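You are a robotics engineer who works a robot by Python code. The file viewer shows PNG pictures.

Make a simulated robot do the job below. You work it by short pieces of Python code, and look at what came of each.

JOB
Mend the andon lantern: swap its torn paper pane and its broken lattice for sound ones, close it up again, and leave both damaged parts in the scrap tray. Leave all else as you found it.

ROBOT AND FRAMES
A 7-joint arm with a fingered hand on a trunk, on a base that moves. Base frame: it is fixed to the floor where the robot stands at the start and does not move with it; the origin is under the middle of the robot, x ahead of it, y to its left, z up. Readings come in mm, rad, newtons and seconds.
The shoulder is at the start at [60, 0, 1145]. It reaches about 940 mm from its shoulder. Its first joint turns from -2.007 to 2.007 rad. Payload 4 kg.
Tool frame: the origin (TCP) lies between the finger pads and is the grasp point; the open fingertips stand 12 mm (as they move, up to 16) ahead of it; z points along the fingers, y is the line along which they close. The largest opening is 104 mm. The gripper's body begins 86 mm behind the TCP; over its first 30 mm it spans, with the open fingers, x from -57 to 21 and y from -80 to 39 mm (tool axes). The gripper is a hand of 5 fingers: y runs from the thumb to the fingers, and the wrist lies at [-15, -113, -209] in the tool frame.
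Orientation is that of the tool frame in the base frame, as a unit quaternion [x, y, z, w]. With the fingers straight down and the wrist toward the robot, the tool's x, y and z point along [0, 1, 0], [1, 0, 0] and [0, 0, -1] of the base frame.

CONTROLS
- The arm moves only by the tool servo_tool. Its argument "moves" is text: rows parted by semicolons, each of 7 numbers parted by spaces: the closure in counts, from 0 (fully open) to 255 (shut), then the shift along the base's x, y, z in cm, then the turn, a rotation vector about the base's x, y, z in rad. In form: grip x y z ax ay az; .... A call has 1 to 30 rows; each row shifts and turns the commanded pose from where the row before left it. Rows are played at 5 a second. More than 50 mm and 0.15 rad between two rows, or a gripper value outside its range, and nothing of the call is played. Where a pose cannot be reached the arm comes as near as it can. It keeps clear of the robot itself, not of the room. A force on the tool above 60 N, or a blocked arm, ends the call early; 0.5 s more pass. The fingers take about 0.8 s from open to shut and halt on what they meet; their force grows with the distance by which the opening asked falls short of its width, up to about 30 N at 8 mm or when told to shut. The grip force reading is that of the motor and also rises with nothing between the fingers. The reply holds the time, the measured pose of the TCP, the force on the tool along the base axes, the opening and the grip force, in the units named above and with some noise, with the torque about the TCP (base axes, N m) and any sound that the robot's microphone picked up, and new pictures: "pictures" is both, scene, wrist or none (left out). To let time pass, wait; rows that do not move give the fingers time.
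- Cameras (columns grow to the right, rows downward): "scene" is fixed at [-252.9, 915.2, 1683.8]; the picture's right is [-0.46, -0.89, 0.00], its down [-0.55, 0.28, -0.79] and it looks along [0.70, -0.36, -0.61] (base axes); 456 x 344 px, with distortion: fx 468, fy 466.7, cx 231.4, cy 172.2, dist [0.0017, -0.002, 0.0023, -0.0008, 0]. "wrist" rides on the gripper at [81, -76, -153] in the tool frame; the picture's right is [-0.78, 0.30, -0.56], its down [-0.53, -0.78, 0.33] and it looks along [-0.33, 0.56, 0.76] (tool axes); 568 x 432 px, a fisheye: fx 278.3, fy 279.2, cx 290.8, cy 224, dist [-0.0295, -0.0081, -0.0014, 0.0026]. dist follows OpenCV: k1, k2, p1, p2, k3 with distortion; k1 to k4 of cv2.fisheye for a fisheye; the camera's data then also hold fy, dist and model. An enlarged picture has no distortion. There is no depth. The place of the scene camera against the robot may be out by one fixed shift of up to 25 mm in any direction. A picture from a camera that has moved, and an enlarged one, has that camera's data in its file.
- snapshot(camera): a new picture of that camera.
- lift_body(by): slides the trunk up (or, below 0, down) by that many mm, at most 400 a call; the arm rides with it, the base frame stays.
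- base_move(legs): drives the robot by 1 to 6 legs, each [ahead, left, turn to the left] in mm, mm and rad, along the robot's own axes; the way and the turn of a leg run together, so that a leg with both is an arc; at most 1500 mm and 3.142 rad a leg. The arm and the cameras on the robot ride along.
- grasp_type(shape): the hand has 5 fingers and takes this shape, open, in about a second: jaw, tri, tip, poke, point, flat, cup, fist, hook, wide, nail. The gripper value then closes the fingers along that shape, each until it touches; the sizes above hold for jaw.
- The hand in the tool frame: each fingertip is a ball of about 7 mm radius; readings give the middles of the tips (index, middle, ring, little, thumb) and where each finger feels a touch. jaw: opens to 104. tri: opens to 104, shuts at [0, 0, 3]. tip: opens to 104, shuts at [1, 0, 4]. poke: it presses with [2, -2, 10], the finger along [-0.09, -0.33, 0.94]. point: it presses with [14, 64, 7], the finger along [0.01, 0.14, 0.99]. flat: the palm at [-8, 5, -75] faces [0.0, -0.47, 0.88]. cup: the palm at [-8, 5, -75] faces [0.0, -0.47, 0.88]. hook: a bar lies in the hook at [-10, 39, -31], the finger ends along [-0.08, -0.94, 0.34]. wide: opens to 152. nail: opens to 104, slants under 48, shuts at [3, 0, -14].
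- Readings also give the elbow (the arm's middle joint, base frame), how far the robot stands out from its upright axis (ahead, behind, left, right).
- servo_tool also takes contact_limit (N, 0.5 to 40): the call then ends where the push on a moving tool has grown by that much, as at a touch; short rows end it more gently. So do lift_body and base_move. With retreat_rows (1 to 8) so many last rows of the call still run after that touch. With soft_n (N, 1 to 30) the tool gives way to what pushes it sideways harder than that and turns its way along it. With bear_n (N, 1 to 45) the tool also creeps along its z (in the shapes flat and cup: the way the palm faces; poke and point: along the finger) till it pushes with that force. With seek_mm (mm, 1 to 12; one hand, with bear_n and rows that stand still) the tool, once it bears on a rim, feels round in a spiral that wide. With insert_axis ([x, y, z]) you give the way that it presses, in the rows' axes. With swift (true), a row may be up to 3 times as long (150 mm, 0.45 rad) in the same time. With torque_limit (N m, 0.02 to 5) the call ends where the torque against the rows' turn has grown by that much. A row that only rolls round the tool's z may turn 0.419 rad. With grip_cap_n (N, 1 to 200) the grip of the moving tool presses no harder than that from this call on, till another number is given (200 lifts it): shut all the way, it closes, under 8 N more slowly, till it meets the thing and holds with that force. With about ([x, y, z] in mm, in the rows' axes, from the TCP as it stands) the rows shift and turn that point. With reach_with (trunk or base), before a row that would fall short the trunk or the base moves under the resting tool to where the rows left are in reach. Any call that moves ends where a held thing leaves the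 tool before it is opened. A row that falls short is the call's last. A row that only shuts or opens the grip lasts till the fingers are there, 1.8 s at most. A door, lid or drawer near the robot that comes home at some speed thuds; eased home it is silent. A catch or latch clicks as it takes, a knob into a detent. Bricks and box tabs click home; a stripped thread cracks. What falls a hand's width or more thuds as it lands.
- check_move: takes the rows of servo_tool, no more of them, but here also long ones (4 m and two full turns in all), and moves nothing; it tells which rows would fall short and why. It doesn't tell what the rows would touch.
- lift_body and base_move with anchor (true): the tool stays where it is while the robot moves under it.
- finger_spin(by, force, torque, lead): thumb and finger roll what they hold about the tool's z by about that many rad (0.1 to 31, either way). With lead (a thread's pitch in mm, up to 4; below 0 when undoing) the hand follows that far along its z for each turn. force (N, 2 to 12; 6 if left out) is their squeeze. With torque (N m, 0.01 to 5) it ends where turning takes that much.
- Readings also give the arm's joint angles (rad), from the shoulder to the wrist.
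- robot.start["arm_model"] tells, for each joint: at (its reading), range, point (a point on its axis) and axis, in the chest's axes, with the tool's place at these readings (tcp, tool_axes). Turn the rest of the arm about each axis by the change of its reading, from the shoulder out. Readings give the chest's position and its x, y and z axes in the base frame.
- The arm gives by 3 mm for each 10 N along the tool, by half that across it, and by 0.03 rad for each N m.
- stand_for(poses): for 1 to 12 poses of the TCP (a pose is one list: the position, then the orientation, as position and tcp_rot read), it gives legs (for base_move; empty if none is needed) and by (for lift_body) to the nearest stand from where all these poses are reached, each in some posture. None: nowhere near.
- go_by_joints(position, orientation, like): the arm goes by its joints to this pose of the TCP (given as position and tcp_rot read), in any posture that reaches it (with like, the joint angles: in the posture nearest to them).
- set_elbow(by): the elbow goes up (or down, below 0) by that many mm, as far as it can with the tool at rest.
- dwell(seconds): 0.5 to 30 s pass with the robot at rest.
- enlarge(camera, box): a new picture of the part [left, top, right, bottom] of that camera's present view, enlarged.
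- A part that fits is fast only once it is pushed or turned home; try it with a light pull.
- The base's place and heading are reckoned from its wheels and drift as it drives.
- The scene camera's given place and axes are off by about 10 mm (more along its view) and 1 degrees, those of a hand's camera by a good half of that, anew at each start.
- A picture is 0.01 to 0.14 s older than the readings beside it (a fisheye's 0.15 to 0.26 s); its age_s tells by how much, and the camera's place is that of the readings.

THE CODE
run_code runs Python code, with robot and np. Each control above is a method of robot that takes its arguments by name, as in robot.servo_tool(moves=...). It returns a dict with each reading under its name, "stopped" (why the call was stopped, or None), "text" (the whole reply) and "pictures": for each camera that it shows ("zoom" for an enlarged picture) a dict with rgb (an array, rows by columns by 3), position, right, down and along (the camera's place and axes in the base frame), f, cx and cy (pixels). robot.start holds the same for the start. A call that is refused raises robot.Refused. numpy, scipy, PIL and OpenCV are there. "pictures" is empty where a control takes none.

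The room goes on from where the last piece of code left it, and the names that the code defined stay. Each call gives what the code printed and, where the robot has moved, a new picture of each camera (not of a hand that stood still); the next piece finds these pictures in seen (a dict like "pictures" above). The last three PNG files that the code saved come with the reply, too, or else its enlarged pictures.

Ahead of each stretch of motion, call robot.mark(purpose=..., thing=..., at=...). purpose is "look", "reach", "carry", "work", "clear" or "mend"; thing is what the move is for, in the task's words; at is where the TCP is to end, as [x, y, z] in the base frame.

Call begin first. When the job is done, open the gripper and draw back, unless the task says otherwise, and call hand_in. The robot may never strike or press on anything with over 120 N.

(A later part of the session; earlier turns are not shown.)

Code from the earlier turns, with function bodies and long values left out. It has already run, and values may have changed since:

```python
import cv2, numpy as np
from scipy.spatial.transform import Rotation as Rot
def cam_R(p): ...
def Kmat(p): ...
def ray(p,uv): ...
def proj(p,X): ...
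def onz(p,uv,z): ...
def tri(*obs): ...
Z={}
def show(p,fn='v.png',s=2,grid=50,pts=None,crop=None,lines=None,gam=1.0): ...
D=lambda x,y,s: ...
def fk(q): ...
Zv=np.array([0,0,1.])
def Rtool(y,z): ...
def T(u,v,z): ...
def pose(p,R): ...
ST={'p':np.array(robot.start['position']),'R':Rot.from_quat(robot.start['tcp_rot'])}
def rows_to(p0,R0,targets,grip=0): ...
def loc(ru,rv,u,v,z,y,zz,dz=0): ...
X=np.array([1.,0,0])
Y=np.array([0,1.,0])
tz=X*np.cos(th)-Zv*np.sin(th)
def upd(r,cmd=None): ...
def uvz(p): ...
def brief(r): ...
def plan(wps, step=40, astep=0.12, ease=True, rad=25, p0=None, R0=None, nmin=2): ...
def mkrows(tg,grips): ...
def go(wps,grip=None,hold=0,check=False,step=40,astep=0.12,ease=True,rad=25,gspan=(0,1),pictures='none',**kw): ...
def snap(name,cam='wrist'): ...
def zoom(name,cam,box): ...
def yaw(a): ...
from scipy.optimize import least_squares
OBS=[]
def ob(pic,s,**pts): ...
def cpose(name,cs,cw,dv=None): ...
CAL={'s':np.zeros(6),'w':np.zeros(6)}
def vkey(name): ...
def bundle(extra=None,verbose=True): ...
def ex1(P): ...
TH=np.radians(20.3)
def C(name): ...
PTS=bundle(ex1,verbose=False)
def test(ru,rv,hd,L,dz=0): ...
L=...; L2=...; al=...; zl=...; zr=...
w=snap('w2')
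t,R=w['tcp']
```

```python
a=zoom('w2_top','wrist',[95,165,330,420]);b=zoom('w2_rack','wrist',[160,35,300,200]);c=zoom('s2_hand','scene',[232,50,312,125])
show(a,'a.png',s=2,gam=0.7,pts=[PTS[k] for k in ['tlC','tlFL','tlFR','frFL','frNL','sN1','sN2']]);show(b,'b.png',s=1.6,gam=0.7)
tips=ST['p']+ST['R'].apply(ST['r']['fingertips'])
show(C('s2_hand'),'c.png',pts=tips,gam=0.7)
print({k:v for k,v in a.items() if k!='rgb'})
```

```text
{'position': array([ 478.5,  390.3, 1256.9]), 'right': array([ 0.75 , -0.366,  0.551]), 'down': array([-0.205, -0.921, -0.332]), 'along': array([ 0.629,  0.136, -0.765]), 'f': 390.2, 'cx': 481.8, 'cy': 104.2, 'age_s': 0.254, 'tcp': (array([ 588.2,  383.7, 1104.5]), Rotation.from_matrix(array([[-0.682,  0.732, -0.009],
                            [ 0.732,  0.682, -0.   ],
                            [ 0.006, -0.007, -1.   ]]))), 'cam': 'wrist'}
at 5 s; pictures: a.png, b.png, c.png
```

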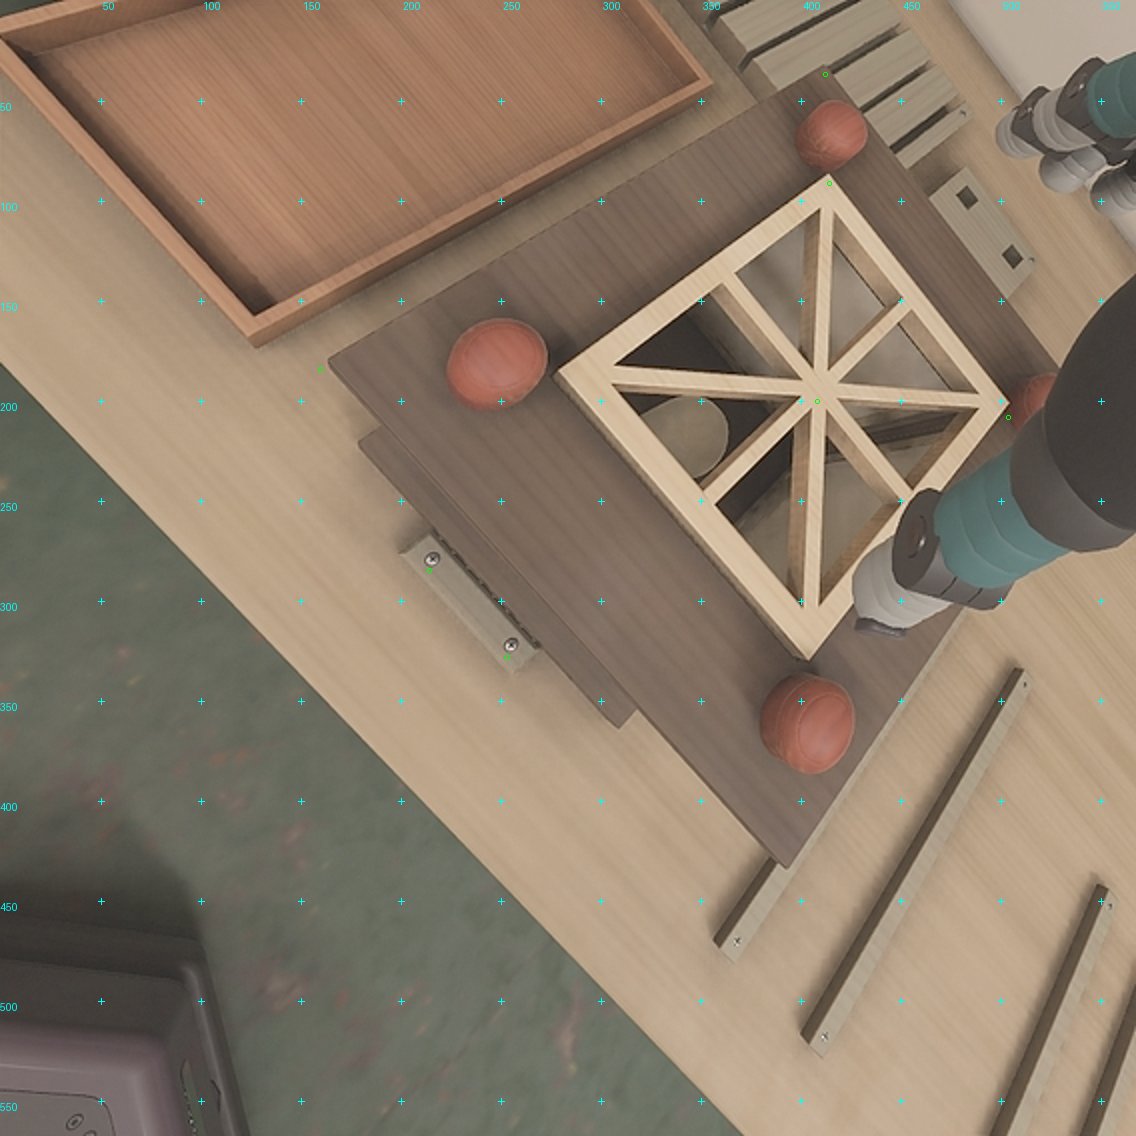

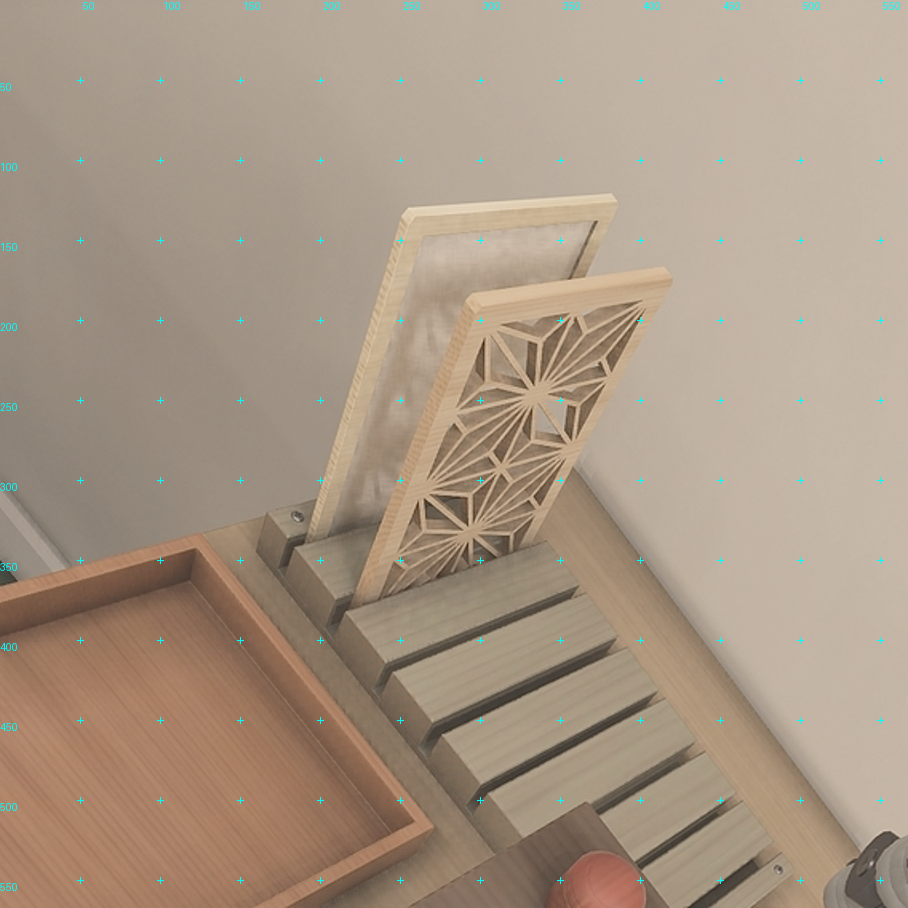

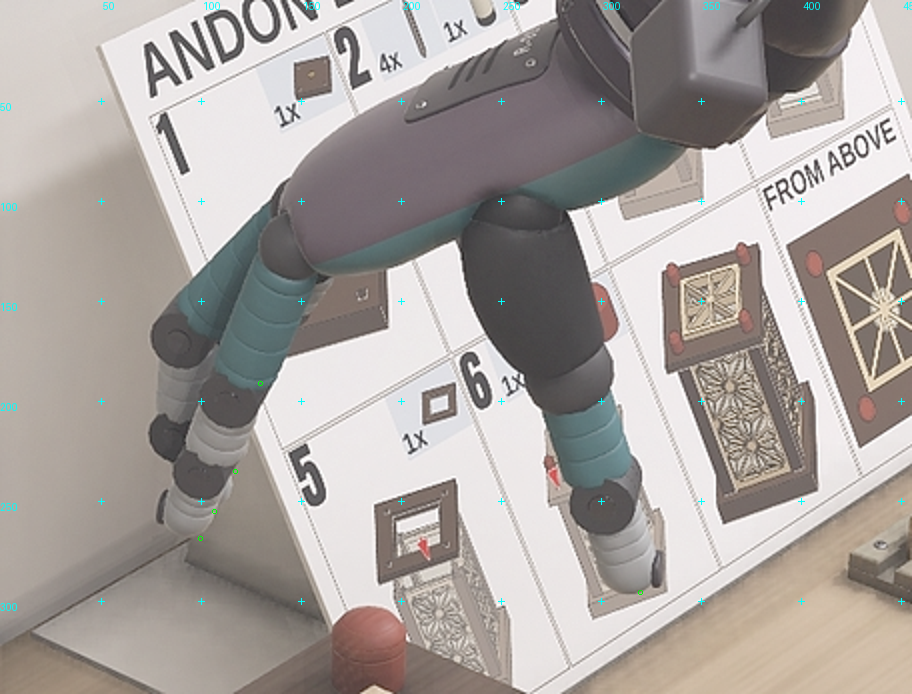

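```python
ob('w2_top',2,tlC=(819,386),tlFL=(829,174),tlFR=(1009,404),tlNR=(809,659),tlNL=(557,374),frNL=(328,361),frFL=(824,64),frNR=(788,868),sN1=(433,558),sN2=(511,646),k0n=(738,941),k1n=(825,1037),k2f=(1110,905),bNLt=(358,444))
ob('w2_rack',1.6,r2=(297,516),r3=(779,869),trFL=(201,535),trFR=(434,827),paF=(612,196),laF=(666,269),frFL=(586,802))
PTS=bundle(ex1)
a=zoom('w2_th','wrist',[240,310,300,370]);b=zoom('w2_ix','wrist',[295,170,365,240])
t,R=Z['w2_th']['tcp']
def tipsW(name,ft):
    p=Z[name]; Rn=cam_R(p).T@RM.T; t=np.array(p['position'])-Rn@PM; return t+np.array(ft)@Rn.T
PM=np.array([81.2,-76.,-152.9]); RM=Z['w_top']['tcp'][1].inv().as_matrix()@cam_R(Z['w_top']).T
print(RM)
FT2=ST['r']['fingertips']
show(C('w2_th'),'a.png',s=1.5,pts=tipsW('w2_th',FT2),gam=.7);show(C('w2_ix'),'b.png',s=1.5,pts=tipsW('w2_ix',FT2),gam=.7)
```

```text
cost 31.330151191801647 cs [ 2.794  1.73  22.455  0.004 -0.008  0.013] cw [-1.065 -4.415 -0.279 -0.005  0.004 -0.006] sd [3.582 3.978 4.247 0.003 0.002 0.004]
[[-0.114  0.001 -0.188 -0.     0.     0.001]
 [ 0.194 -0.003 -0.009 -0.     0.     0.   ]
 [-0.07   0.005  0.206  0.001 -0.    -0.013]]
bFLt [780.759 251.221 797.031] [2.644 2.956 6.23 ]
bNLb [598.696 250.789 769.895] [2.894 3.297 6.358]
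bNLt [598.714 250.662 797.034] [2.824 3.268 6.227]
frFL [ 781.013  251.043 1008.249] [2.313 2.891 5.592]
frFLl [780.288 251.684 997.426] [2.535 2.881 5.619]
frNL [ 599.326  250.55  1008.247] [2.717 3.222 5.591]
frNLl [598.734 251.02  997.441] [2.835 3.195 5.618]
k0n [578.095 -54.563 781.134] [4.158 5.207 6.545]
k1n [ 577.706 -123.182  782.341] [4.502 5.701 6.621]
k2f [ 723.905 -259.01   780.245] [6.256 7.236 7.651]
k2n [ 597.541 -258.141  781.663] [6.589 8.069 7.96 ]
k3n [ 597.152 -315.207  783.488] [6.919 8.6   7.982]
kx [ 585.307 -410.543  783.407] [7.288 9.305 7.894]
laF [1023.288  436.957  973.773] [2.321 1.953 5.713]
pNLb [612.774 236.997 797.481] [2.923 3.311 6.274]
paF [1023.633  474.251  973.482] [2.258 1.801 5.715]
r1 [1025.328  479.185  800.983] [2.468 1.886 6.25 ]
r2 [910.048 479.076 800.975] [1.853 1.748 6.248]
r3 [1025.36   200.025  800.977] [3.303 3.232 6.252]
sL1 [717.817 259.353 781.625] [2.518 2.987 6.276]
sL2 [662.046 259.341 781.637] [2.62  3.087 6.278]
sN1 [590.437 187.564 781.615] [3.071 3.639 6.277]
sN2 [590.583 131.691 781.623] [3.29  3.955 6.278]
tabFL [1123.797  502.791  769.893] [3.102 2.111 6.36 ]
tlC [ 690.642  159.921 1016.318] [2.815 3.567 5.607]
tlFL [ 745.495  214.66  1016.264] [2.495 3.154 5.606]
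tlFR [ 745.14   104.688 1016.2  ] [3.021 3.824 5.61 ]
tlNR [ 635.815  104.541 1016.252] [3.157 3.994 5.609]
trFL [862.549 483.894 798.365] [1.742 1.734 6.25 ]
trFR [862.546 316.505 798.375] [2.356 2.547 6.251]
[]
[[-0.777 -0.535 -0.332]
 [ 0.296 -0.776  0.557]
 [-0.556  0.334  0.761]]
at 5 s; pictures: a.png, b.png
```

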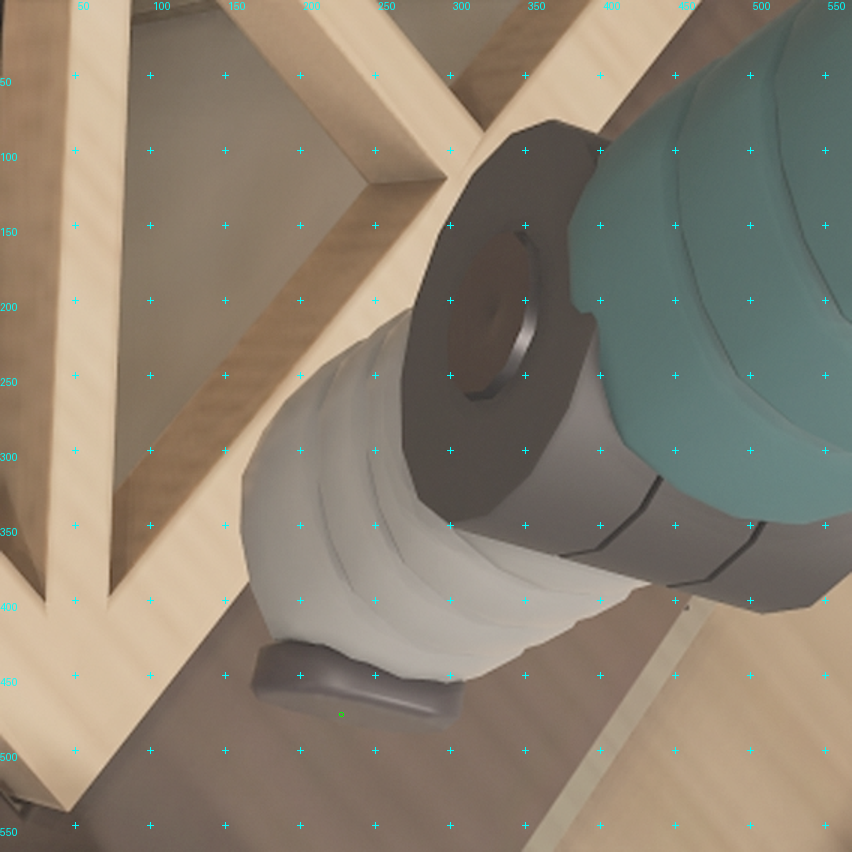

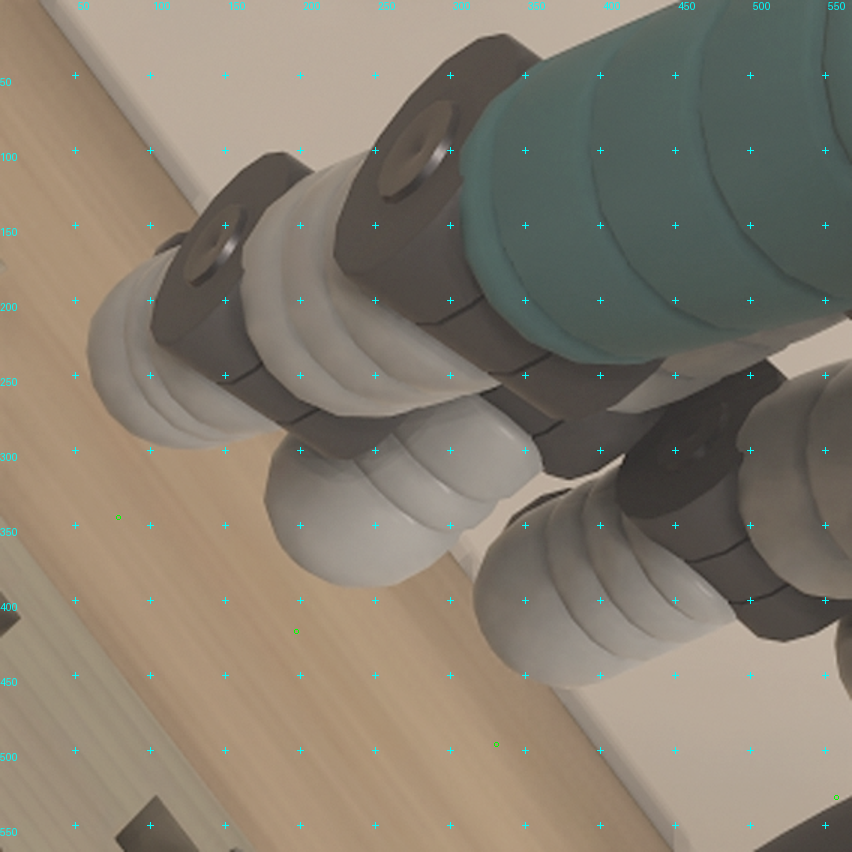

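```python
for k in ['w_top','w1_top','w2_top']:
    RMk=Z[k]['tcp'][1].inv().as_matrix()@cam_R(Z[k]).T; print(k,Rot.from_matrix(RMk@RM.T).as_rotvec())
TOBS=[('w2_th',FT2[4],D(391,525,1.5)),('w2_ix',FT2[0],D(191,345,1.5)),('w2_ix',FT2[1],D(360,491,1.5)),('w2_ix',FT2[2],D(568,594,1.5))]
SOBS=[('s2_hand','w2_th',FT2[4],D(632,566,2)),('s2_hand','w2_th',FT2[0],D(190,510,2))]
def toolof(p):
    Rn=cam_R(p).T@RM.T; return np.array(p['position'])-Rn@PM, Rn
EPOCH={}
def bundle(extra=None,verbose=True,sp=0.7,sr=0.003):
    names=sorted({n for _,n,_ in OBS if len({vkey(p) for p,m,_ in OBS if m==n})>1})
    O=[o for o in OBS if o[1] in names]
    views=sorted({vkey(p) for p,_,_ in O if Z[p]['cam']=='wrist'})
    X0=np.array([PTS[n] if n in PTS else tri(*[(C(p),u) for p,m,u in O if m==n])[0] for n in names])
    pics=sorted({p for p,_,_ in O}); idx={p:[names.index(m) for q,m,_ in O if q==p] for p in pics}; uv={p:np.array([u for q,m,u in O if q==p]) for p in pics}
    nv=len(views);vi={p:views.index(vkey(p)) for p in pics if Z[p]['cam']=='wrist'}
    old=np.array([v in EPOCH for v in views])
    def dvs(x):
        dv=x[15:15+6*nv].reshape(-1,6).copy()
        for i in np.where(old)[0]:
            dv[i,:3]+=np.r_[x[12:14],0]+np.cross([0,0,x[14]],np.array(views[i])-[580,390,0]); dv[i,5]+=x[14]
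        return dv
    def res(x,detail=False):
        cs,cw=x[:6],x[6:12];dv0=x[15:15+6*nv].reshape(-1,6);dv=dvs(x);Xp=x[15+6*nv:].reshape(-1,3);out=[];det=[]
        for p in pics:
            c=cpose(p,cs,cw,dv[vi[p]] if p in vi else None)
            e=np.array(proj(c,Xp[idx[p]])).reshape(-1,2)-uv[p]; out.append(e.ravel()/0.8)
            if detail: det+= [(p,names[i],ee) for i,ee in zip(idx[p],e)]
        for p,ft,u in TOBS:
            t,Rn=toolof(Z[p]); e=(proj(cpose(p,cs,cw),t+Rn@ft)-u)/(Z[p]['f']/200); out.append(e/0.5); det.append((p,'tip mm',e*3))
        for p,wp,ft,u in SOBS:
            t,Rn=toolof(Z[wp]); Xt=t+Rn@ft
            if vkey(wp) in EPOCH: Xt=Xt+np.r_[x[12:14],0]+np.cross([0,0,x[14]],Xt-[580,390,0])
            e=(proj(cpose(p,cs,cw),Xt)-u)/(Z[p]['f']/1150); out.append(e/1.0); det.append((p,'tip mm',e))
        if detail: return det
        out+=[cs[:3]/18,cs[3:]/0.017,cw[:3]/5,cw[3:]/0.01,x[12:14]/10,x[14:15]/0.03,(dv0[:,:3]/sp).ravel(),(dv0[:,3:]/sr).ravel()]
        if extra: out.append(np.array(extra(dict(zip(names,Xp)))))
        return np.concatenate(out)
    s=least_squares(res,np.r_[CAL['s'],CAL['w'],np.zeros(3+6*nv),X0.ravel()],loss='soft_l1',x_scale='jac',max_nfev=25)
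    x=s.x;CAL['s'],CAL['w']=x[:6],x[6:12];P=dict(zip(names,x[15+6*nv:].reshape(-1,3)))
    sd=np.sqrt(np.diag(np.linalg.inv(s.jac.T@s.jac)))
    CAL['dv']=dict(zip(views,dvs(x)))
    print('cost',s.cost,'cs',x[:6],'cw',x[6:12],'sd',sd[6:12],'drift',x[12:15]);print(x[15:15+6*nv].reshape(-1,6))
    if verbose:
        for i,n in enumerate(names): print(n,uvz(P[n]),sd[15+6*nv+3*i:18+6*nv+3*i])
    print([(p,n,e) for p,n,e in res(x,True) if np.abs(e).max()>1.8])
    return P
PTS=bundle(ex1)
```

```text
w_top [-0. -0.  0.]
w1_top [ 0.002 -0.    -0.001]
w2_top [-0.002 -0.002  0.   ]
cost 26.838120630584402 cs [ 9.727 10.657 14.302  0.003 -0.007  0.014] cw [-4.01   8.037  3.77  -0.006  0.003 -0.004] sd [0.622 0.744 0.913 0.003 0.003 0.003] drift [-0. -0. -0.]
[[-0.385 -0.114 -0.351 -0.001  0.     0.001]
 [ 1.473 -0.047  0.14  -0.001 -0.     0.001]
 [-0.307  0.057  0.124  0.001  0.    -0.014]]
bFLt [777.896 244.005 780.692] [2.215 1.194 2.158]
bNLb [593.044 243.684 752.981] [1.503 1.275 2.34 ]
bNLt [592.989 243.614 780.696] [1.435 1.172 2.151]
frFL [778.473 243.48  995.029] [1.538 0.81  1.245]
frFLl [777.595 244.229 984.101] [1.869 0.855 1.42 ]
frNL [593.734 243.264 995.046] [1.037 0.785 1.243]
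frNLl [593.099 243.775 984.118] [1.205 0.859 1.419]
k0n [571.379 -65.909 764.852] [2.096 2.361 2.747]
k1n [ 570.829 -135.399  766.191] [2.307 2.778 2.905]
k2f [ 718.518 -272.408  764.816] [4.823 5.043 4.928]
k2n [ 591.252 -273.458  764.645] [4.703 6.029 5.443]
k3n [ 590.795 -331.474  766.45 ] [4.899 6.511 5.47 ]
kx [ 578.652 -428.373  766.296] [4.957 7.036 5.323]
laF [1025.267  432.107  959.963] [2.495 1.466 1.663]
pNLb [607.321 229.653 781.025] [1.601 1.212 2.325]
paF [1025.556  470.053  959.723] [2.492 1.542 1.708]
r1 [1027.078  475.194  784.461] [2.951 1.784 2.278]
r2 [909.933 475.242 784.457] [2.278 1.548 2.278]
r3 [1026.552  191.508  784.451] [3.302 1.48  2.281]
sL1 [714.002 252.297 765.026] [1.786 1.136 2.143]
sL2 [657.352 252.345 765.034] [1.599 1.138 2.148]
sN1 [584.499 179.561 765.019] [1.495 1.324 2.145]
sN2 [584.573 122.83  765.03 ] [1.608 1.481 2.147]
tabFL [1127.056  499.125  752.979] [3.564 2.157 2.344]
tlC [ 686.467  151.015 1003.2  ] [1.41  0.931 1.264]
tlFL [ 742.306  206.556 1003.145] [1.499 0.82  1.26 ]
tlFR [ 741.738   94.833 1003.077] [1.746 1.084 1.276]
tlNR [ 630.584   94.822 1003.137] [1.345 1.09  1.27 ]
trFL [861.592 480.209 781.906] [2.101 1.48  2.298]
trFR [861.252 310.095 781.915] [2.324 1.264 2.298]
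[('w2_ix', 'tip mm', array([ 0.573, -3.009]))]
at 5 s; pictures: none, as the robot has not moved
```

```python
r=robot.dwell(seconds=0.5);upd(r,(ST['cp'],ST['cR']));brief(r);print(r['text'])
a=zoom('w2b_top','wrist',[95,165,330,420]);print({k:v for k,v in a.items() if k not in('rgb','tcp')})
g0=cv2.cvtColor(Z['w2_top']['rgb'],cv2.COLOR_RGB2GRAY);g1=cv2.cvtColor(a['rgb'],cv2.COLOR_RGB2GRAY)
p0=np.array([u for p,n,u in OBS if p=='w2_top'],np.float32).reshape(-1,1,2)
p1,st,_=cv2.calcOpticalFlowPyrLK(g0,g1,p0,None,winSize=(15,15))
print((p1-p0).reshape(-1,2))
for k in ['w2_top','w2b_top']:
    t,Rn=toolof(Z[k]);print(uvz(t),(Rot.from_matrix(Rn)*ST['cR'].inv()).as_rotvec())
```

```text
t 5.4 stop None uvz [ 684.726  155.929 1104.5  ] err [-1.274 -0.071 -0.5  ] [0.001 0.008 0.003] F [1.122 0.438 0.1  ] Tq [ 0.028 -0.01  -0.01 ] w 103.8 ff 0.0 q [-0.372, 0.658, 0.328, 1.255, -0.148, 0.62, -0.086] chest [2.2, 1.8, 1145.8]
{'mean force': [-0.45, 0.25, -0.35]}
time_s: 5.4
position: [588.1, 383.8, 1104.5]
tcp_rot: [0.399, 0.917, -0.001, -0.004]
ft_force: [0.9, 0.8, 0.1]
mean force: [-0.45, 0.25, -0.35]
wrist_torque: [0.03, 0.0, -0.01]
grip_width: 103.8
finger_force: 0.0
shape: jaw
fingertips: [[5.8, 57.4, 2.9], [-11.0, 59.1, 3.8], [-27.8, 58.7, 0.6], [-42.5, 56.4, -18.6], [-0.5, -59.3, 1.9]]
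joint angles: [-0.372, 0.658, 0.328, 1.255, -0.148, 0.62, -0.086]
elbow: [260.6, 79.8, 1423.5]
trunk travel left (down, up): [-725.0, 265.0]
robot x, y, heading: [-1.0, 0.7, -0.003]
stands out: [670.0, 276.0, 438.0, 276.0]
chest position: [2.2, 1.8, 1145.8]
chest axes: [[1.0, -0.0001, -0.0016], [0.0001, 1.0, -0.0016], [0.0016, 0.0016, 1.0]]
{'position': array([ 478.2,  390.3, 1256.8]), 'right': array([ 0.749, -0.366,  0.551]), 'down': array([-0.205, -0.92 , -0.333]), 'along': array([ 0.629,  0.136, -0.765]), 'f': 390.2, 'cx': 481.8, 'cy': 104.2, 'age_s': 0.231, 'cam': 'wrist'}
[[-5.414  0.364]
 [-3.459 -0.085]
 [-3.767  2.   ]
 [-7.878  2.43 ]
 [-7.646 -1.532]
 [-9.063 -3.356]
 [-0.93   1.642]
 [-8.225  5.648]
 [-5.631 -0.181]
 [-6.192  0.842]
 [-7.343  5.177]
 [-7.357  6.998]
 [-3.854  7.746]
 [-4.629 -1.175]]
[ 684.642  154.613 1103.306] [-0.001  0.006  0.003]
[ 684.492  154.7   1103.281] [-0.001  0.006  0.003]
at 5 s; pictures: scene, wrist, 077_zoom.png
```

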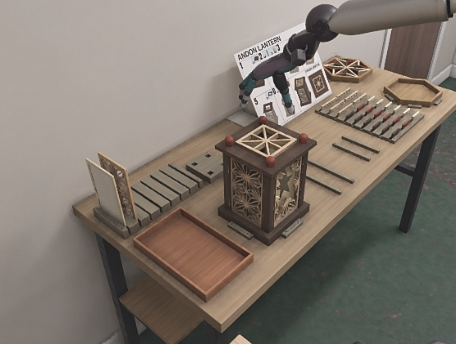

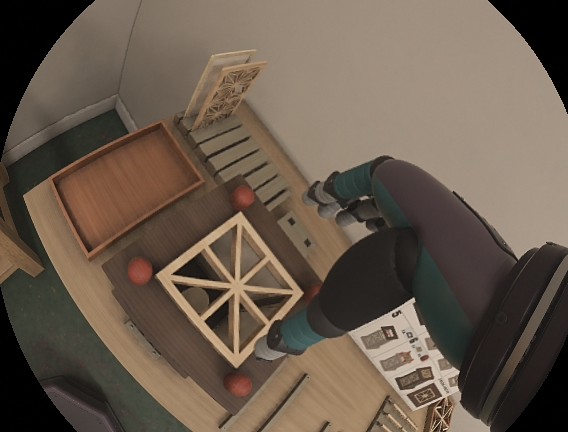

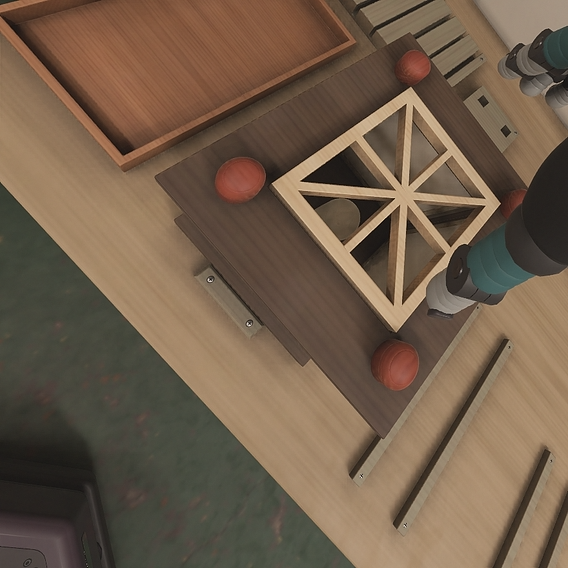

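```python
def track(old,new,drop=True,win=21):
    global OBS
    g0=cv2.cvtColor(Z[old]['rgb'],cv2.COLOR_RGB2GRAY);g1=cv2.cvtColor(Z[new]['rgb'],cv2.COLOR_RGB2GRAY)
    oo=[(n,u) for p,n,u in OBS if p==old];p0=np.array([u for n,u in oo],np.float32).reshape(-1,1,2)
    p1,st,_=cv2.calcOpticalFlowPyrLK(g0,g1,p0,None,winSize=(win,win))
    p1,st,_=cv2.calcOpticalFlowPyrLK(g0,g1,p0,p1,winSize=(9,9),maxLevel=0,flags=cv2.OPTFLOW_USE_INITIAL_FLOW)
    if drop: OBS=[o for o in OBS if o[0]!=old]
    for (n,u),q in zip(oo,p1.reshape(-1,2)): OBS.append((new,n,q.astype(float)))
    print((p1-p0).reshape(-1,2).T)
zoom('w2b_rack','wrist',[160,35,300,200]);zoom('s2b_hand','scene',[232,50,312,125]);zoom('w2b_th','wrist',[240,310,300,370]);zoom('w2b_ix','wrist',[295,170,365,240])
track('w2_top','w2b_top');track('w2_rack','w2b_rack')
LOOSE={vkey('w1_top')}
import inspect
def bundle(extra=None,verbose=True,sp=0.6,sr=0.002):
    names=sorted({n for _,n,_ in OBS if len({vkey(p) for p,m,_ in OBS if m==n})>1})
    O=[o for o in OBS if o[1] in names]
    views=sorted({vkey(p) for p,_,_ in O if Z[p]['cam']=='wrist'})
    X0=np.array([PTS[n] if n in PTS else tri(*[(C(p),u) for p,m,u in O if m==n])[0] for n in names])
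    pics=sorted({p for p,_,_ in O}); idx={p:[names.index(m) for q,m,_ in O if q==p] for p in pics}; uv={p:np.array([u for q,m,u in O if q==p]) for p in pics}
    nv=len(views);vi={p:views.index(vkey(p)) for p in pics if Z[p]['cam']=='wrist'}
    old=np.array([v in EPOCH for v in views]);lo=np.array([8. if v in LOOSE else 1. for v in views])[:,None]
    def dvs(x):
        dv=x[15:15+6*nv].reshape(-1,6).copy()
        for i in np.where(old)[0]:
            dv[i,:3]+=np.r_[x[12:14],0]+np.cross([0,0,x[14]],np.array(views[i])-[580,390,0]); dv[i,5]+=x[14]
        return dv
    def res(x,detail=False):
        cs,cw=x[:6],x[6:12];dv0=x[15:15+6*nv].reshape(-1,6);dv=dvs(x);Xp=x[15+6*nv:].reshape(-1,3);out=[];det=[]
        for p in pics:
            c=cpose(p,cs,cw,dv[vi[p]] if p in vi else None)
            e=np.array(proj(c,Xp[idx[p]])).reshape(-1,2)-uv[p]; out.append(e.ravel()/0.7)
            if detail: det+= [(p,names[i],ee) for i,ee in zip(idx[p],e)]
        for p,ft,u in TOBS:
            t,Rn=toolof(Z[p]); e=(proj(cpose(p,cs,cw),t+Rn@ft)-u)/(Z[p]['f']/200); out.append(e/0.7); det.append((p,'tip mm x3',e*3))
        for p,wp,ft,u in SOBS:
            t,Rn=toolof(Z[wp]); Xt=t+Rn@ft
            if vkey(wp) in EPOCH: Xt=Xt+np.r_[x[12:14],0]+np.cross([0,0,x[14]],Xt-[580,390,0])
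            e=(proj(cpose(p,cs,cw),Xt)-u)/(Z[p]['f']/1150); out.append(e/1.0); det.append((p,'tip mm',e))
        if detail: return det
        out+=[cs[:3]/18,cs[3:]/0.017,cw[:3]/5,cw[3:]/0.01,x[12:14]/10,x[14:15]/0.03,(dv0[:,:3]/sp/lo).ravel(),(dv0[:,3:]/sr/lo).ravel()]
        if extra: out.append(np.array(extra(dict(zip(names,Xp)))))
        return np.concatenate(out)
    s=least_squares(res,np.r_[CAL['s'],CAL['w'],np.zeros(3+6*nv),X0.ravel()],loss='soft_l1',x_scale='jac',max_nfev=25)
    x=s.x;CAL['s'],CAL['w']=x[:6],x[6:12];P=dict(zip(names,x[15+6*nv:].reshape(-1,3)))
    sd=np.sqrt(np.diag(np.linalg.inv(s.jac.T@s.jac)))
    CAL['dv']=dict(zip(views,dvs(x)))
    print('cost',s.cost,'cs',x[:6],'cw',x[6:12],'sd',sd[6:12],'drift',x[12:15]);print(x[15:15+6*nv].reshape(-1,6))
    if verbose:
        for i,n in enumerate(names):
            if verbose is True or n in verbose: print(n,uvz(P[n]),sd[15+6*nv+3*i:18+6*nv+3*i])
    print([(p,n,e) for p,n,e in res(x,True) if np.abs(e).max()>1.8])
    return P
SOBS=[]
PTS=bundle(ex1)
show(C('s2b_hand'),'c.png',s=3,crop=(50,150,380,330),pts=tipsW('w2b_th',FT2),gam=0.7)
show(cpose('w2b_th',CAL['s'],CAL['w']),'a.png',s=1.5,pts=tipsW('w2b_th',FT2),gam=.7);show(cpose('w2b_ix',CAL['s'],CAL['w']),'b.png',s=1.5,pts=tipsW('w2b_ix',FT2),gam=.7)
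```

```text
[[ -5.914  -3.41   -3.762  -7.965  -7.596  -9.08   -1.23  -39.862  -5.63   -6.203  -7.323  -7.315  -3.848  -4.658]
 [ -0.02   -0.053   2.077   2.441  -1.569  -3.421   0.967  42.773  -0.163   0.85    5.216   7.048   7.82   -1.328]]
[[ 2.662  0.28   3.187 -0.498  3.971  3.865 -3.433]
 [ 1.296  3.925  0.607  1.091  3.746  3.638  0.195]]
cost 25.647608860021805 cs [11.435 11.054 19.185  0.004 -0.008  0.015] cw [-4.025  8.383  3.501 -0.004  0.003 -0.005] sd [0.633 0.799 1.307 0.003 0.003 0.003] drift [ 0. -0.  0.]
[[-0.039 -0.014 -0.205 -0.001  0.     0.   ]
 [ 0.358  0.998  0.444 -0.001  0.    -0.001]
 [ 0.034  0.011  0.218  0.001 -0.    -0.   ]]
bFLt [774.494 246.831 785.643] [1.96  1.208 2.069]
bNLb [590.971 246.783 758.444] [1.447 1.243 2.225]
bNLt [591.016 246.591 785.647] [1.379 1.151 2.062]
frFL [774.53  246.364 998.229] [1.405 0.885 1.509]
frFLl [773.838 247.053 987.296] [1.691 0.923 1.612]
frNL [591.332 246.341 998.261] [1.077 0.832 1.503]
frNLl [590.8   246.723 987.306] [1.212 0.893 1.611]
k0n [569.422 -59.69  770.198] [2.056 2.082 2.575]
k1n [ 568.862 -128.496  771.542] [2.261 2.441 2.728]
k2f [ 714.88  -263.746  770.704] [4.19  4.307 4.313]
k2n [ 589.218 -265.282  769.837] [4.437 5.386 4.964]
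k3n [ 588.773 -322.741  771.594] [4.639 5.811 4.993]
kx [ 576.77  -418.742  771.357] [4.751 6.283 4.883]
laF [1019.48   433.325  963.777] [2.064 1.436 1.792]
pNLb [605.161 232.804 786.078] [1.529 1.189 2.237]
paF [1019.497  470.998  963.611] [2.075 1.477 1.816]
r1 [1021.508  476.113  789.735] [2.481 1.681 2.176]
r2 [905.149 476.139 789.724] [1.912 1.451 2.175]
r3 [1020.81   194.964  789.726] [2.808 1.537 2.18 ]
sL1 [710.907 255.239 770.314] [1.618 1.141 2.07 ]
sL2 [654.732 255.305 770.323] [1.488 1.134 2.076]
sN1 [582.526 183.252 770.301] [1.468 1.27  2.071]
sN2 [582.6   127.085 770.324] [1.593 1.393 2.075]
tabFL [1120.958  499.836  758.449] [2.991 2.    2.229]
tlC [ 682.757  155.398 1006.637] [1.389 0.945 1.55 ]
tlFL [ 738.29   210.082 1006.546] [1.389 0.873 1.547]
tlFR [ 737.743   99.541 1006.454] [1.654 1.066 1.562]
tlNR [ 627.622   99.632 1006.534] [1.386 1.03  1.556]
trFL [857.6   480.964 786.893] [1.794 1.391 2.188]
trFR [857.056 312.542 786.916] [1.989 1.273 2.188]
[('w2_ix', 'tip mm x3', array([ 0.536, -2.528]))]
at 5 s; pictures: c.png, a.png, b.png
```

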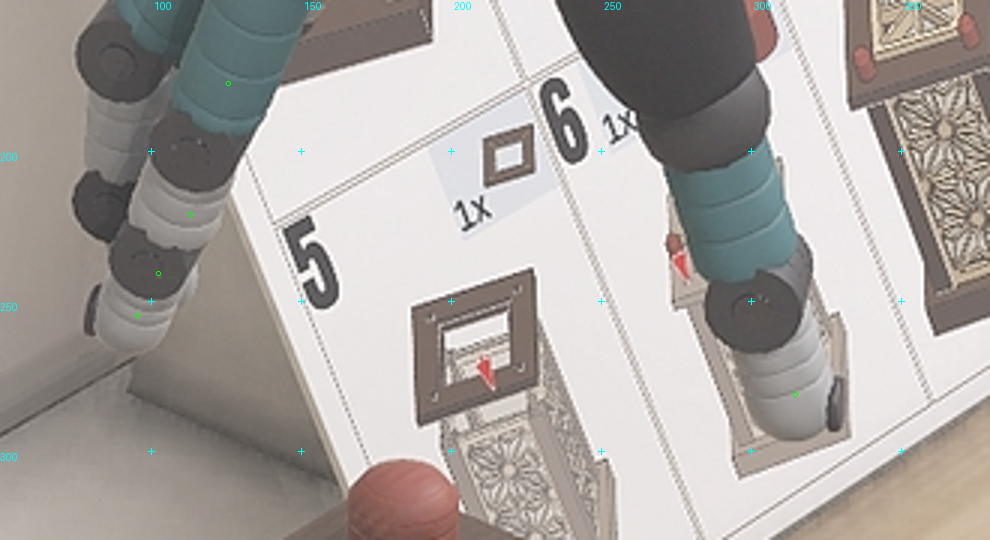

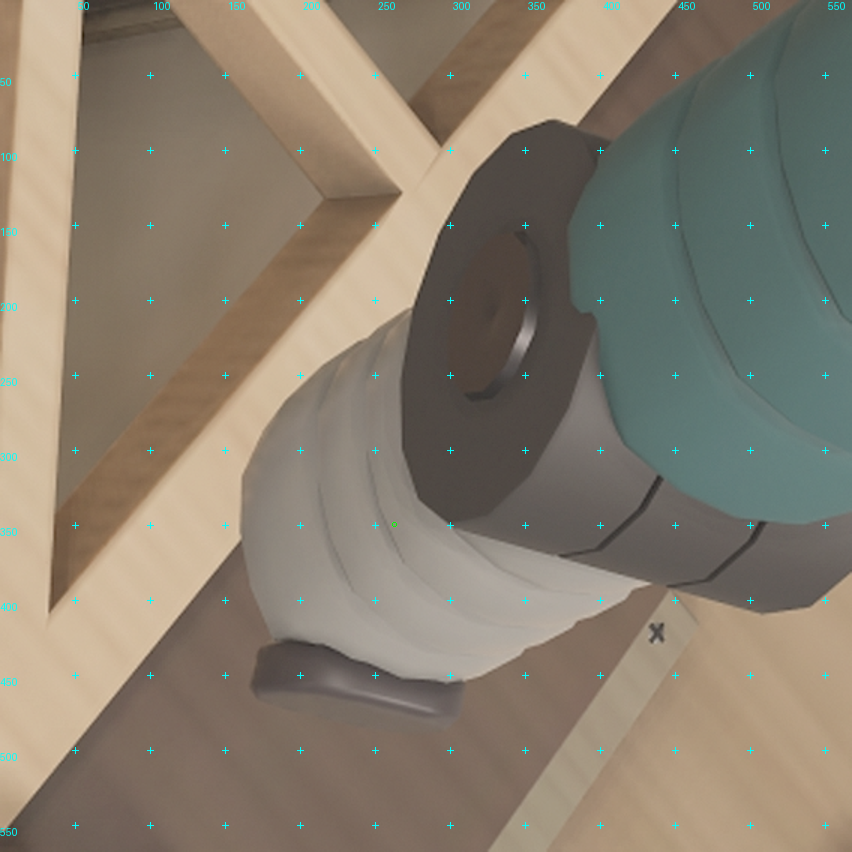

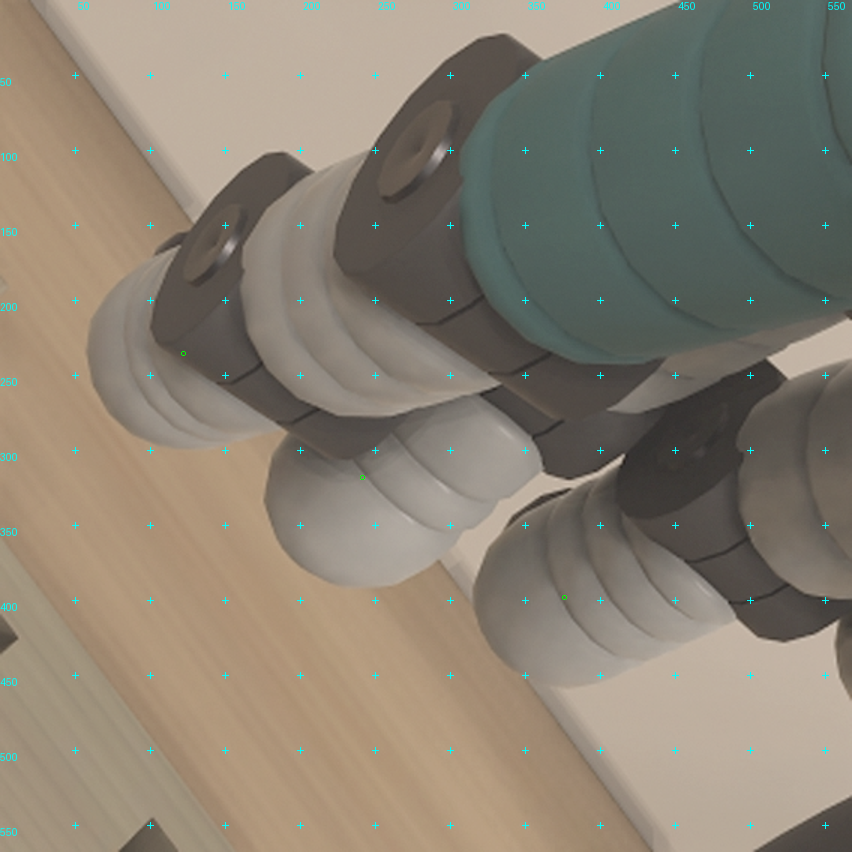

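```python
OBS=[o for o in OBS if o[1]!='frNR']
D3=lambda x,y:(50+x/3-.5,150+y/3-.5)
print(proj(C('s2b_hand'),tipsW('w2b_th',FT2)),D3(135,314),D3(792,398))
SOBS=[('s2b_hand','w2b_th',FT2[4],D3(792,398)),('s2b_hand','w2b_th',FT2[0],D3(135,314))]
PTS=bundle(ex1,verbose=['tlC','bNLb','paF'])
EPOCH={vkey(k):1 for k in Z if Z[k]['cam']=='wrist'}
x0,y0,h0=ST['r']['robot x, y, heading']
d=T(178,155,0)[:2]-[x0,y0]; dth=TH-h0
d=np.array([[np.cos(h0),np.sin(h0)],[-np.sin(h0),np.cos(h0)]])@d
A=np.array([[np.sin(dth),-(1-np.cos(dth))],[1-np.cos(dth),np.sin(dth)]])/dth
leg=np.linalg.solve(A,d);print(leg,dth)
robot.mark(purpose='reach',thing='top lattice of the lantern',at=list(ST['p']))
r=robot.base_move(legs=[[float(leg[0]),float(leg[1]),float(dth)]],anchor=True);upd(r);print(r['text']);print(uvz(np.r_[r['robot x, y, heading'][:2],0]))
```

```text
[[ 95.341 254.553]
 [102.358 240.776]
 [112.916 221.111]
 [125.551 177.363]
 [314.681 281.087]] (94.5, 254.16666666666669) (313.5, 282.16666666666663)
cost 25.928545979281633 cs [11.112 10.943 19.163  0.004 -0.008  0.015] cw [-4.049  8.315  3.286 -0.004  0.003 -0.004] sd [0.64  0.758 1.132 0.002 0.003 0.003] drift [0. 0. 0.]
[[-0.031 -0.047 -0.193 -0.001  0.    -0.   ]
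 [ 0.342  0.876  0.463 -0.001  0.    -0.001]
 [-0.042 -0.1    0.247  0.001 -0.    -0.   ]]
bNLb [590.7   246.653 758.679] [1.37  1.196 2.054]
paF [1019.282  470.654  963.762] [2.045 1.211 1.608]
tlC [ 682.435  155.293 1006.882] [1.271 0.852 1.228]
[('w2_ix', 'tip mm x3', array([ 0.406, -2.524]))]
[149.278 184.279] 0.3573018381548489
time_s: 10.9
position: [589.6, 377.7, 1104.1]
tcp_rot: [0.401, 0.916, 0.0, -0.002]
ft_force: [0.2, 0.9, 0.0]
wrist_torque: [-0.01, 0.0, -0.01]
grip_width: 103.8
finger_force: 0.0
shape: jaw
fingertips: [[5.8, 57.4, 2.9], [-11.0, 59.1, 3.8], [-27.8, 58.7, 0.6], [-42.5, 56.4, -18.6], [-0.5, -59.3, 1.9]]
joint angles: [0.651, 0.161, 0.525, 1.96, 0.492, 0.532, -0.908]
elbow: [223.0, 209.1, 1488.7]
trunk travel left (down, up): [-725.0, 265.0]
robot x, y, heading: [110.4, 205.2, 0.351]
stands out: [585.0, 276.0, 281.0, 276.0]
chest position: [113.1, 205.3, 1145.0]
chest axes: [[0.939, 0.3439, -0.0009], [-0.3439, 0.939, -0.0004], [0.0007, 0.0007, 1.0]]
[174.734 154.153   0.   ]
at 11 s; pictures: scene, wrist
```

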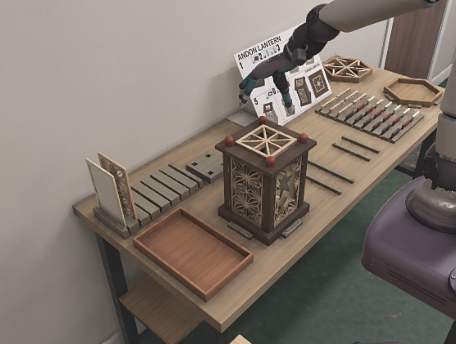

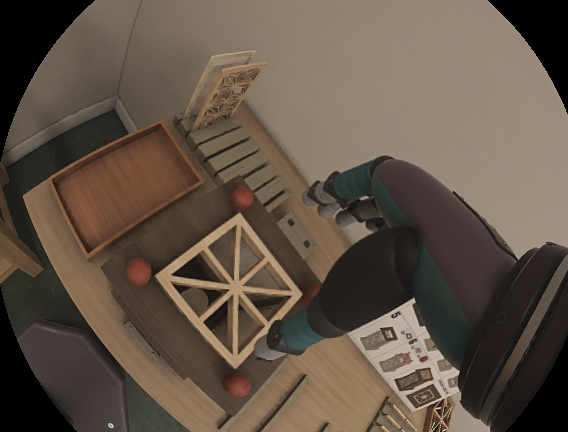

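```python
r=robot.grasp_type(shape='tip');upd(r);brief(r);print(r['fingertips'])
zoom('w3_top','wrist',[95,165,330,420]);zoom('w3_rack','wrist',[160,35,300,200]);zoom('s3_hand','scene',[232,50,312,125])
track('w2b_top','w3_top',drop=False);track('w2b_rack','w3_rack',drop=False)
OBS=[o for o in OBS if not(o[0] in('w2b_top','w3_top') and o[1]=='frFL')]
PTS=bundle(ex1,verbose=['tlC','bNLb','paF','tlFL','tlFR','tlNR','tlNL','frNL','frFL'])
t,Rn=toolof(Z['w3_top']);print(uvz(t),uvz(ST['p']))
show(C('s3_hand'),'c.png',pts=tipsW('w3_top',r['fingertips']),gam=0.7)
a=zoom('w3_tl','wrist',[148,205,312,372]);show(C('w3_tl'),'a.png',pts=[PTS[k] for k in ['tlC','tlFL','tlFR','tlNR','tlNL']],gam=.8)
```

```text
t 11.8 stop None uvz [ 683.982  149.594 1104.2  ] err [0. 0. 0.] [0. 0. 0.] F [ 0.218  0.879 -0.1  ] Tq [-0.006  0.013 -0.02 ] w 97.8 ff 0.0 q [0.651, 0.161, 0.525, 1.96, 0.49, 0.532, -0.908] chest [113.1, 205.2, 1145.0]
[[-0.2, 58.0, 1.6], [-9.0, -4.6, -42.1], [-25.3, -6.9, -52.4], [-35.8, -9.0, -54.3], [-0.5, -59.3, 1.9]]
[[ 1.993 -1.356 -1.688 -1.774 -1.346 -1.863 -1.088 -1.902  8.    -2.037 -2.02  -1.504 -3.369]
 [ 3.871  0.136  0.081 -0.619 -0.51  -0.898  0.564  0.191 13.418  0.91   1.309  1.003 -1.659]]
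[[  -1.265   -1.826  -42.156   -2.188  -61.685 -100.549   -1.807]
 [   1.214    1.641    8.855    0.738   24.348  -12.868    0.365]]
cost 396.65474956601423 cs [15.872 10.406 22.494  0.005 -0.007  0.014] cw [-4.3    8.417  3.538 -0.004  0.004 -0.005] sd [0.646 0.731 1.113 0.002 0.003 0.003] drift [ 1.13  -6.158  0.   ]
[[-0.047 -0.037 -0.293 -0.001  0.    -0.   ]
 [ 0.163  1.066  0.429 -0.001 -0.    -0.001]
 [-0.068 -0.125  0.748 -0.    -0.    -0.   ]
 [-0.42   0.189 -0.153  0.015  0.006 -0.023]
 [ 0.414 -0.151 -0.103 -0.001 -0.002  0.006]]
bNLb [589.836 239.684 758.506] [1.624 1.358 2.031]
frFL [773.383 239.713 998.434] [1.755 1.775 1.202]
frNL [590.043 239.822 998.486] [1.298 1.023 1.197]
paF [1017.95   464.358  963.426] [4.221 3.191 1.582]
tlC [ 681.998  148.121 1006.699] [1.466 1.436 1.227]
tlFL [ 737.175  203.417 1006.691] [1.514 1.605 1.217]
tlFR [ 736.706   92.642 1006.636] [1.585 1.926 1.23 ]
tlNL [ 617.473  200.76  1047.993] [ 27.65   20.428 167.135]
tlNR [ 626.474   92.98  1006.703] [1.491 1.272 1.225]
[('w2b_top', 'tlC', array([1.238, 1.932])), ('w3_rack', 'r2', array([-9.016,  4.374])), ('w3_rack', 'r3', array([-0.658, -4.773])), ('w3_rack', 'trFL', array([30.99 , -0.917])), ('w3_rack', 'trFR', array([-1.275,  2.844])), ('w3_rack', 'paF', array([ 45.154, -25.61 ])), ('w3_rack', 'laF', array([84.343, 10.531])), ('w3_top', 'tlC', array([-2.031, -2.016])), ('w3_top', 'sN2', array([ -9.08 , -13.079])), ('w2_ix', 'tip mm x3', array([ 0.527, -2.739]))]
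[ 682.547  147.877 1104.545] [ 683.982  149.594 1104.2  ]
at 15 s; pictures: scene, wrist, c.png, a.png
```

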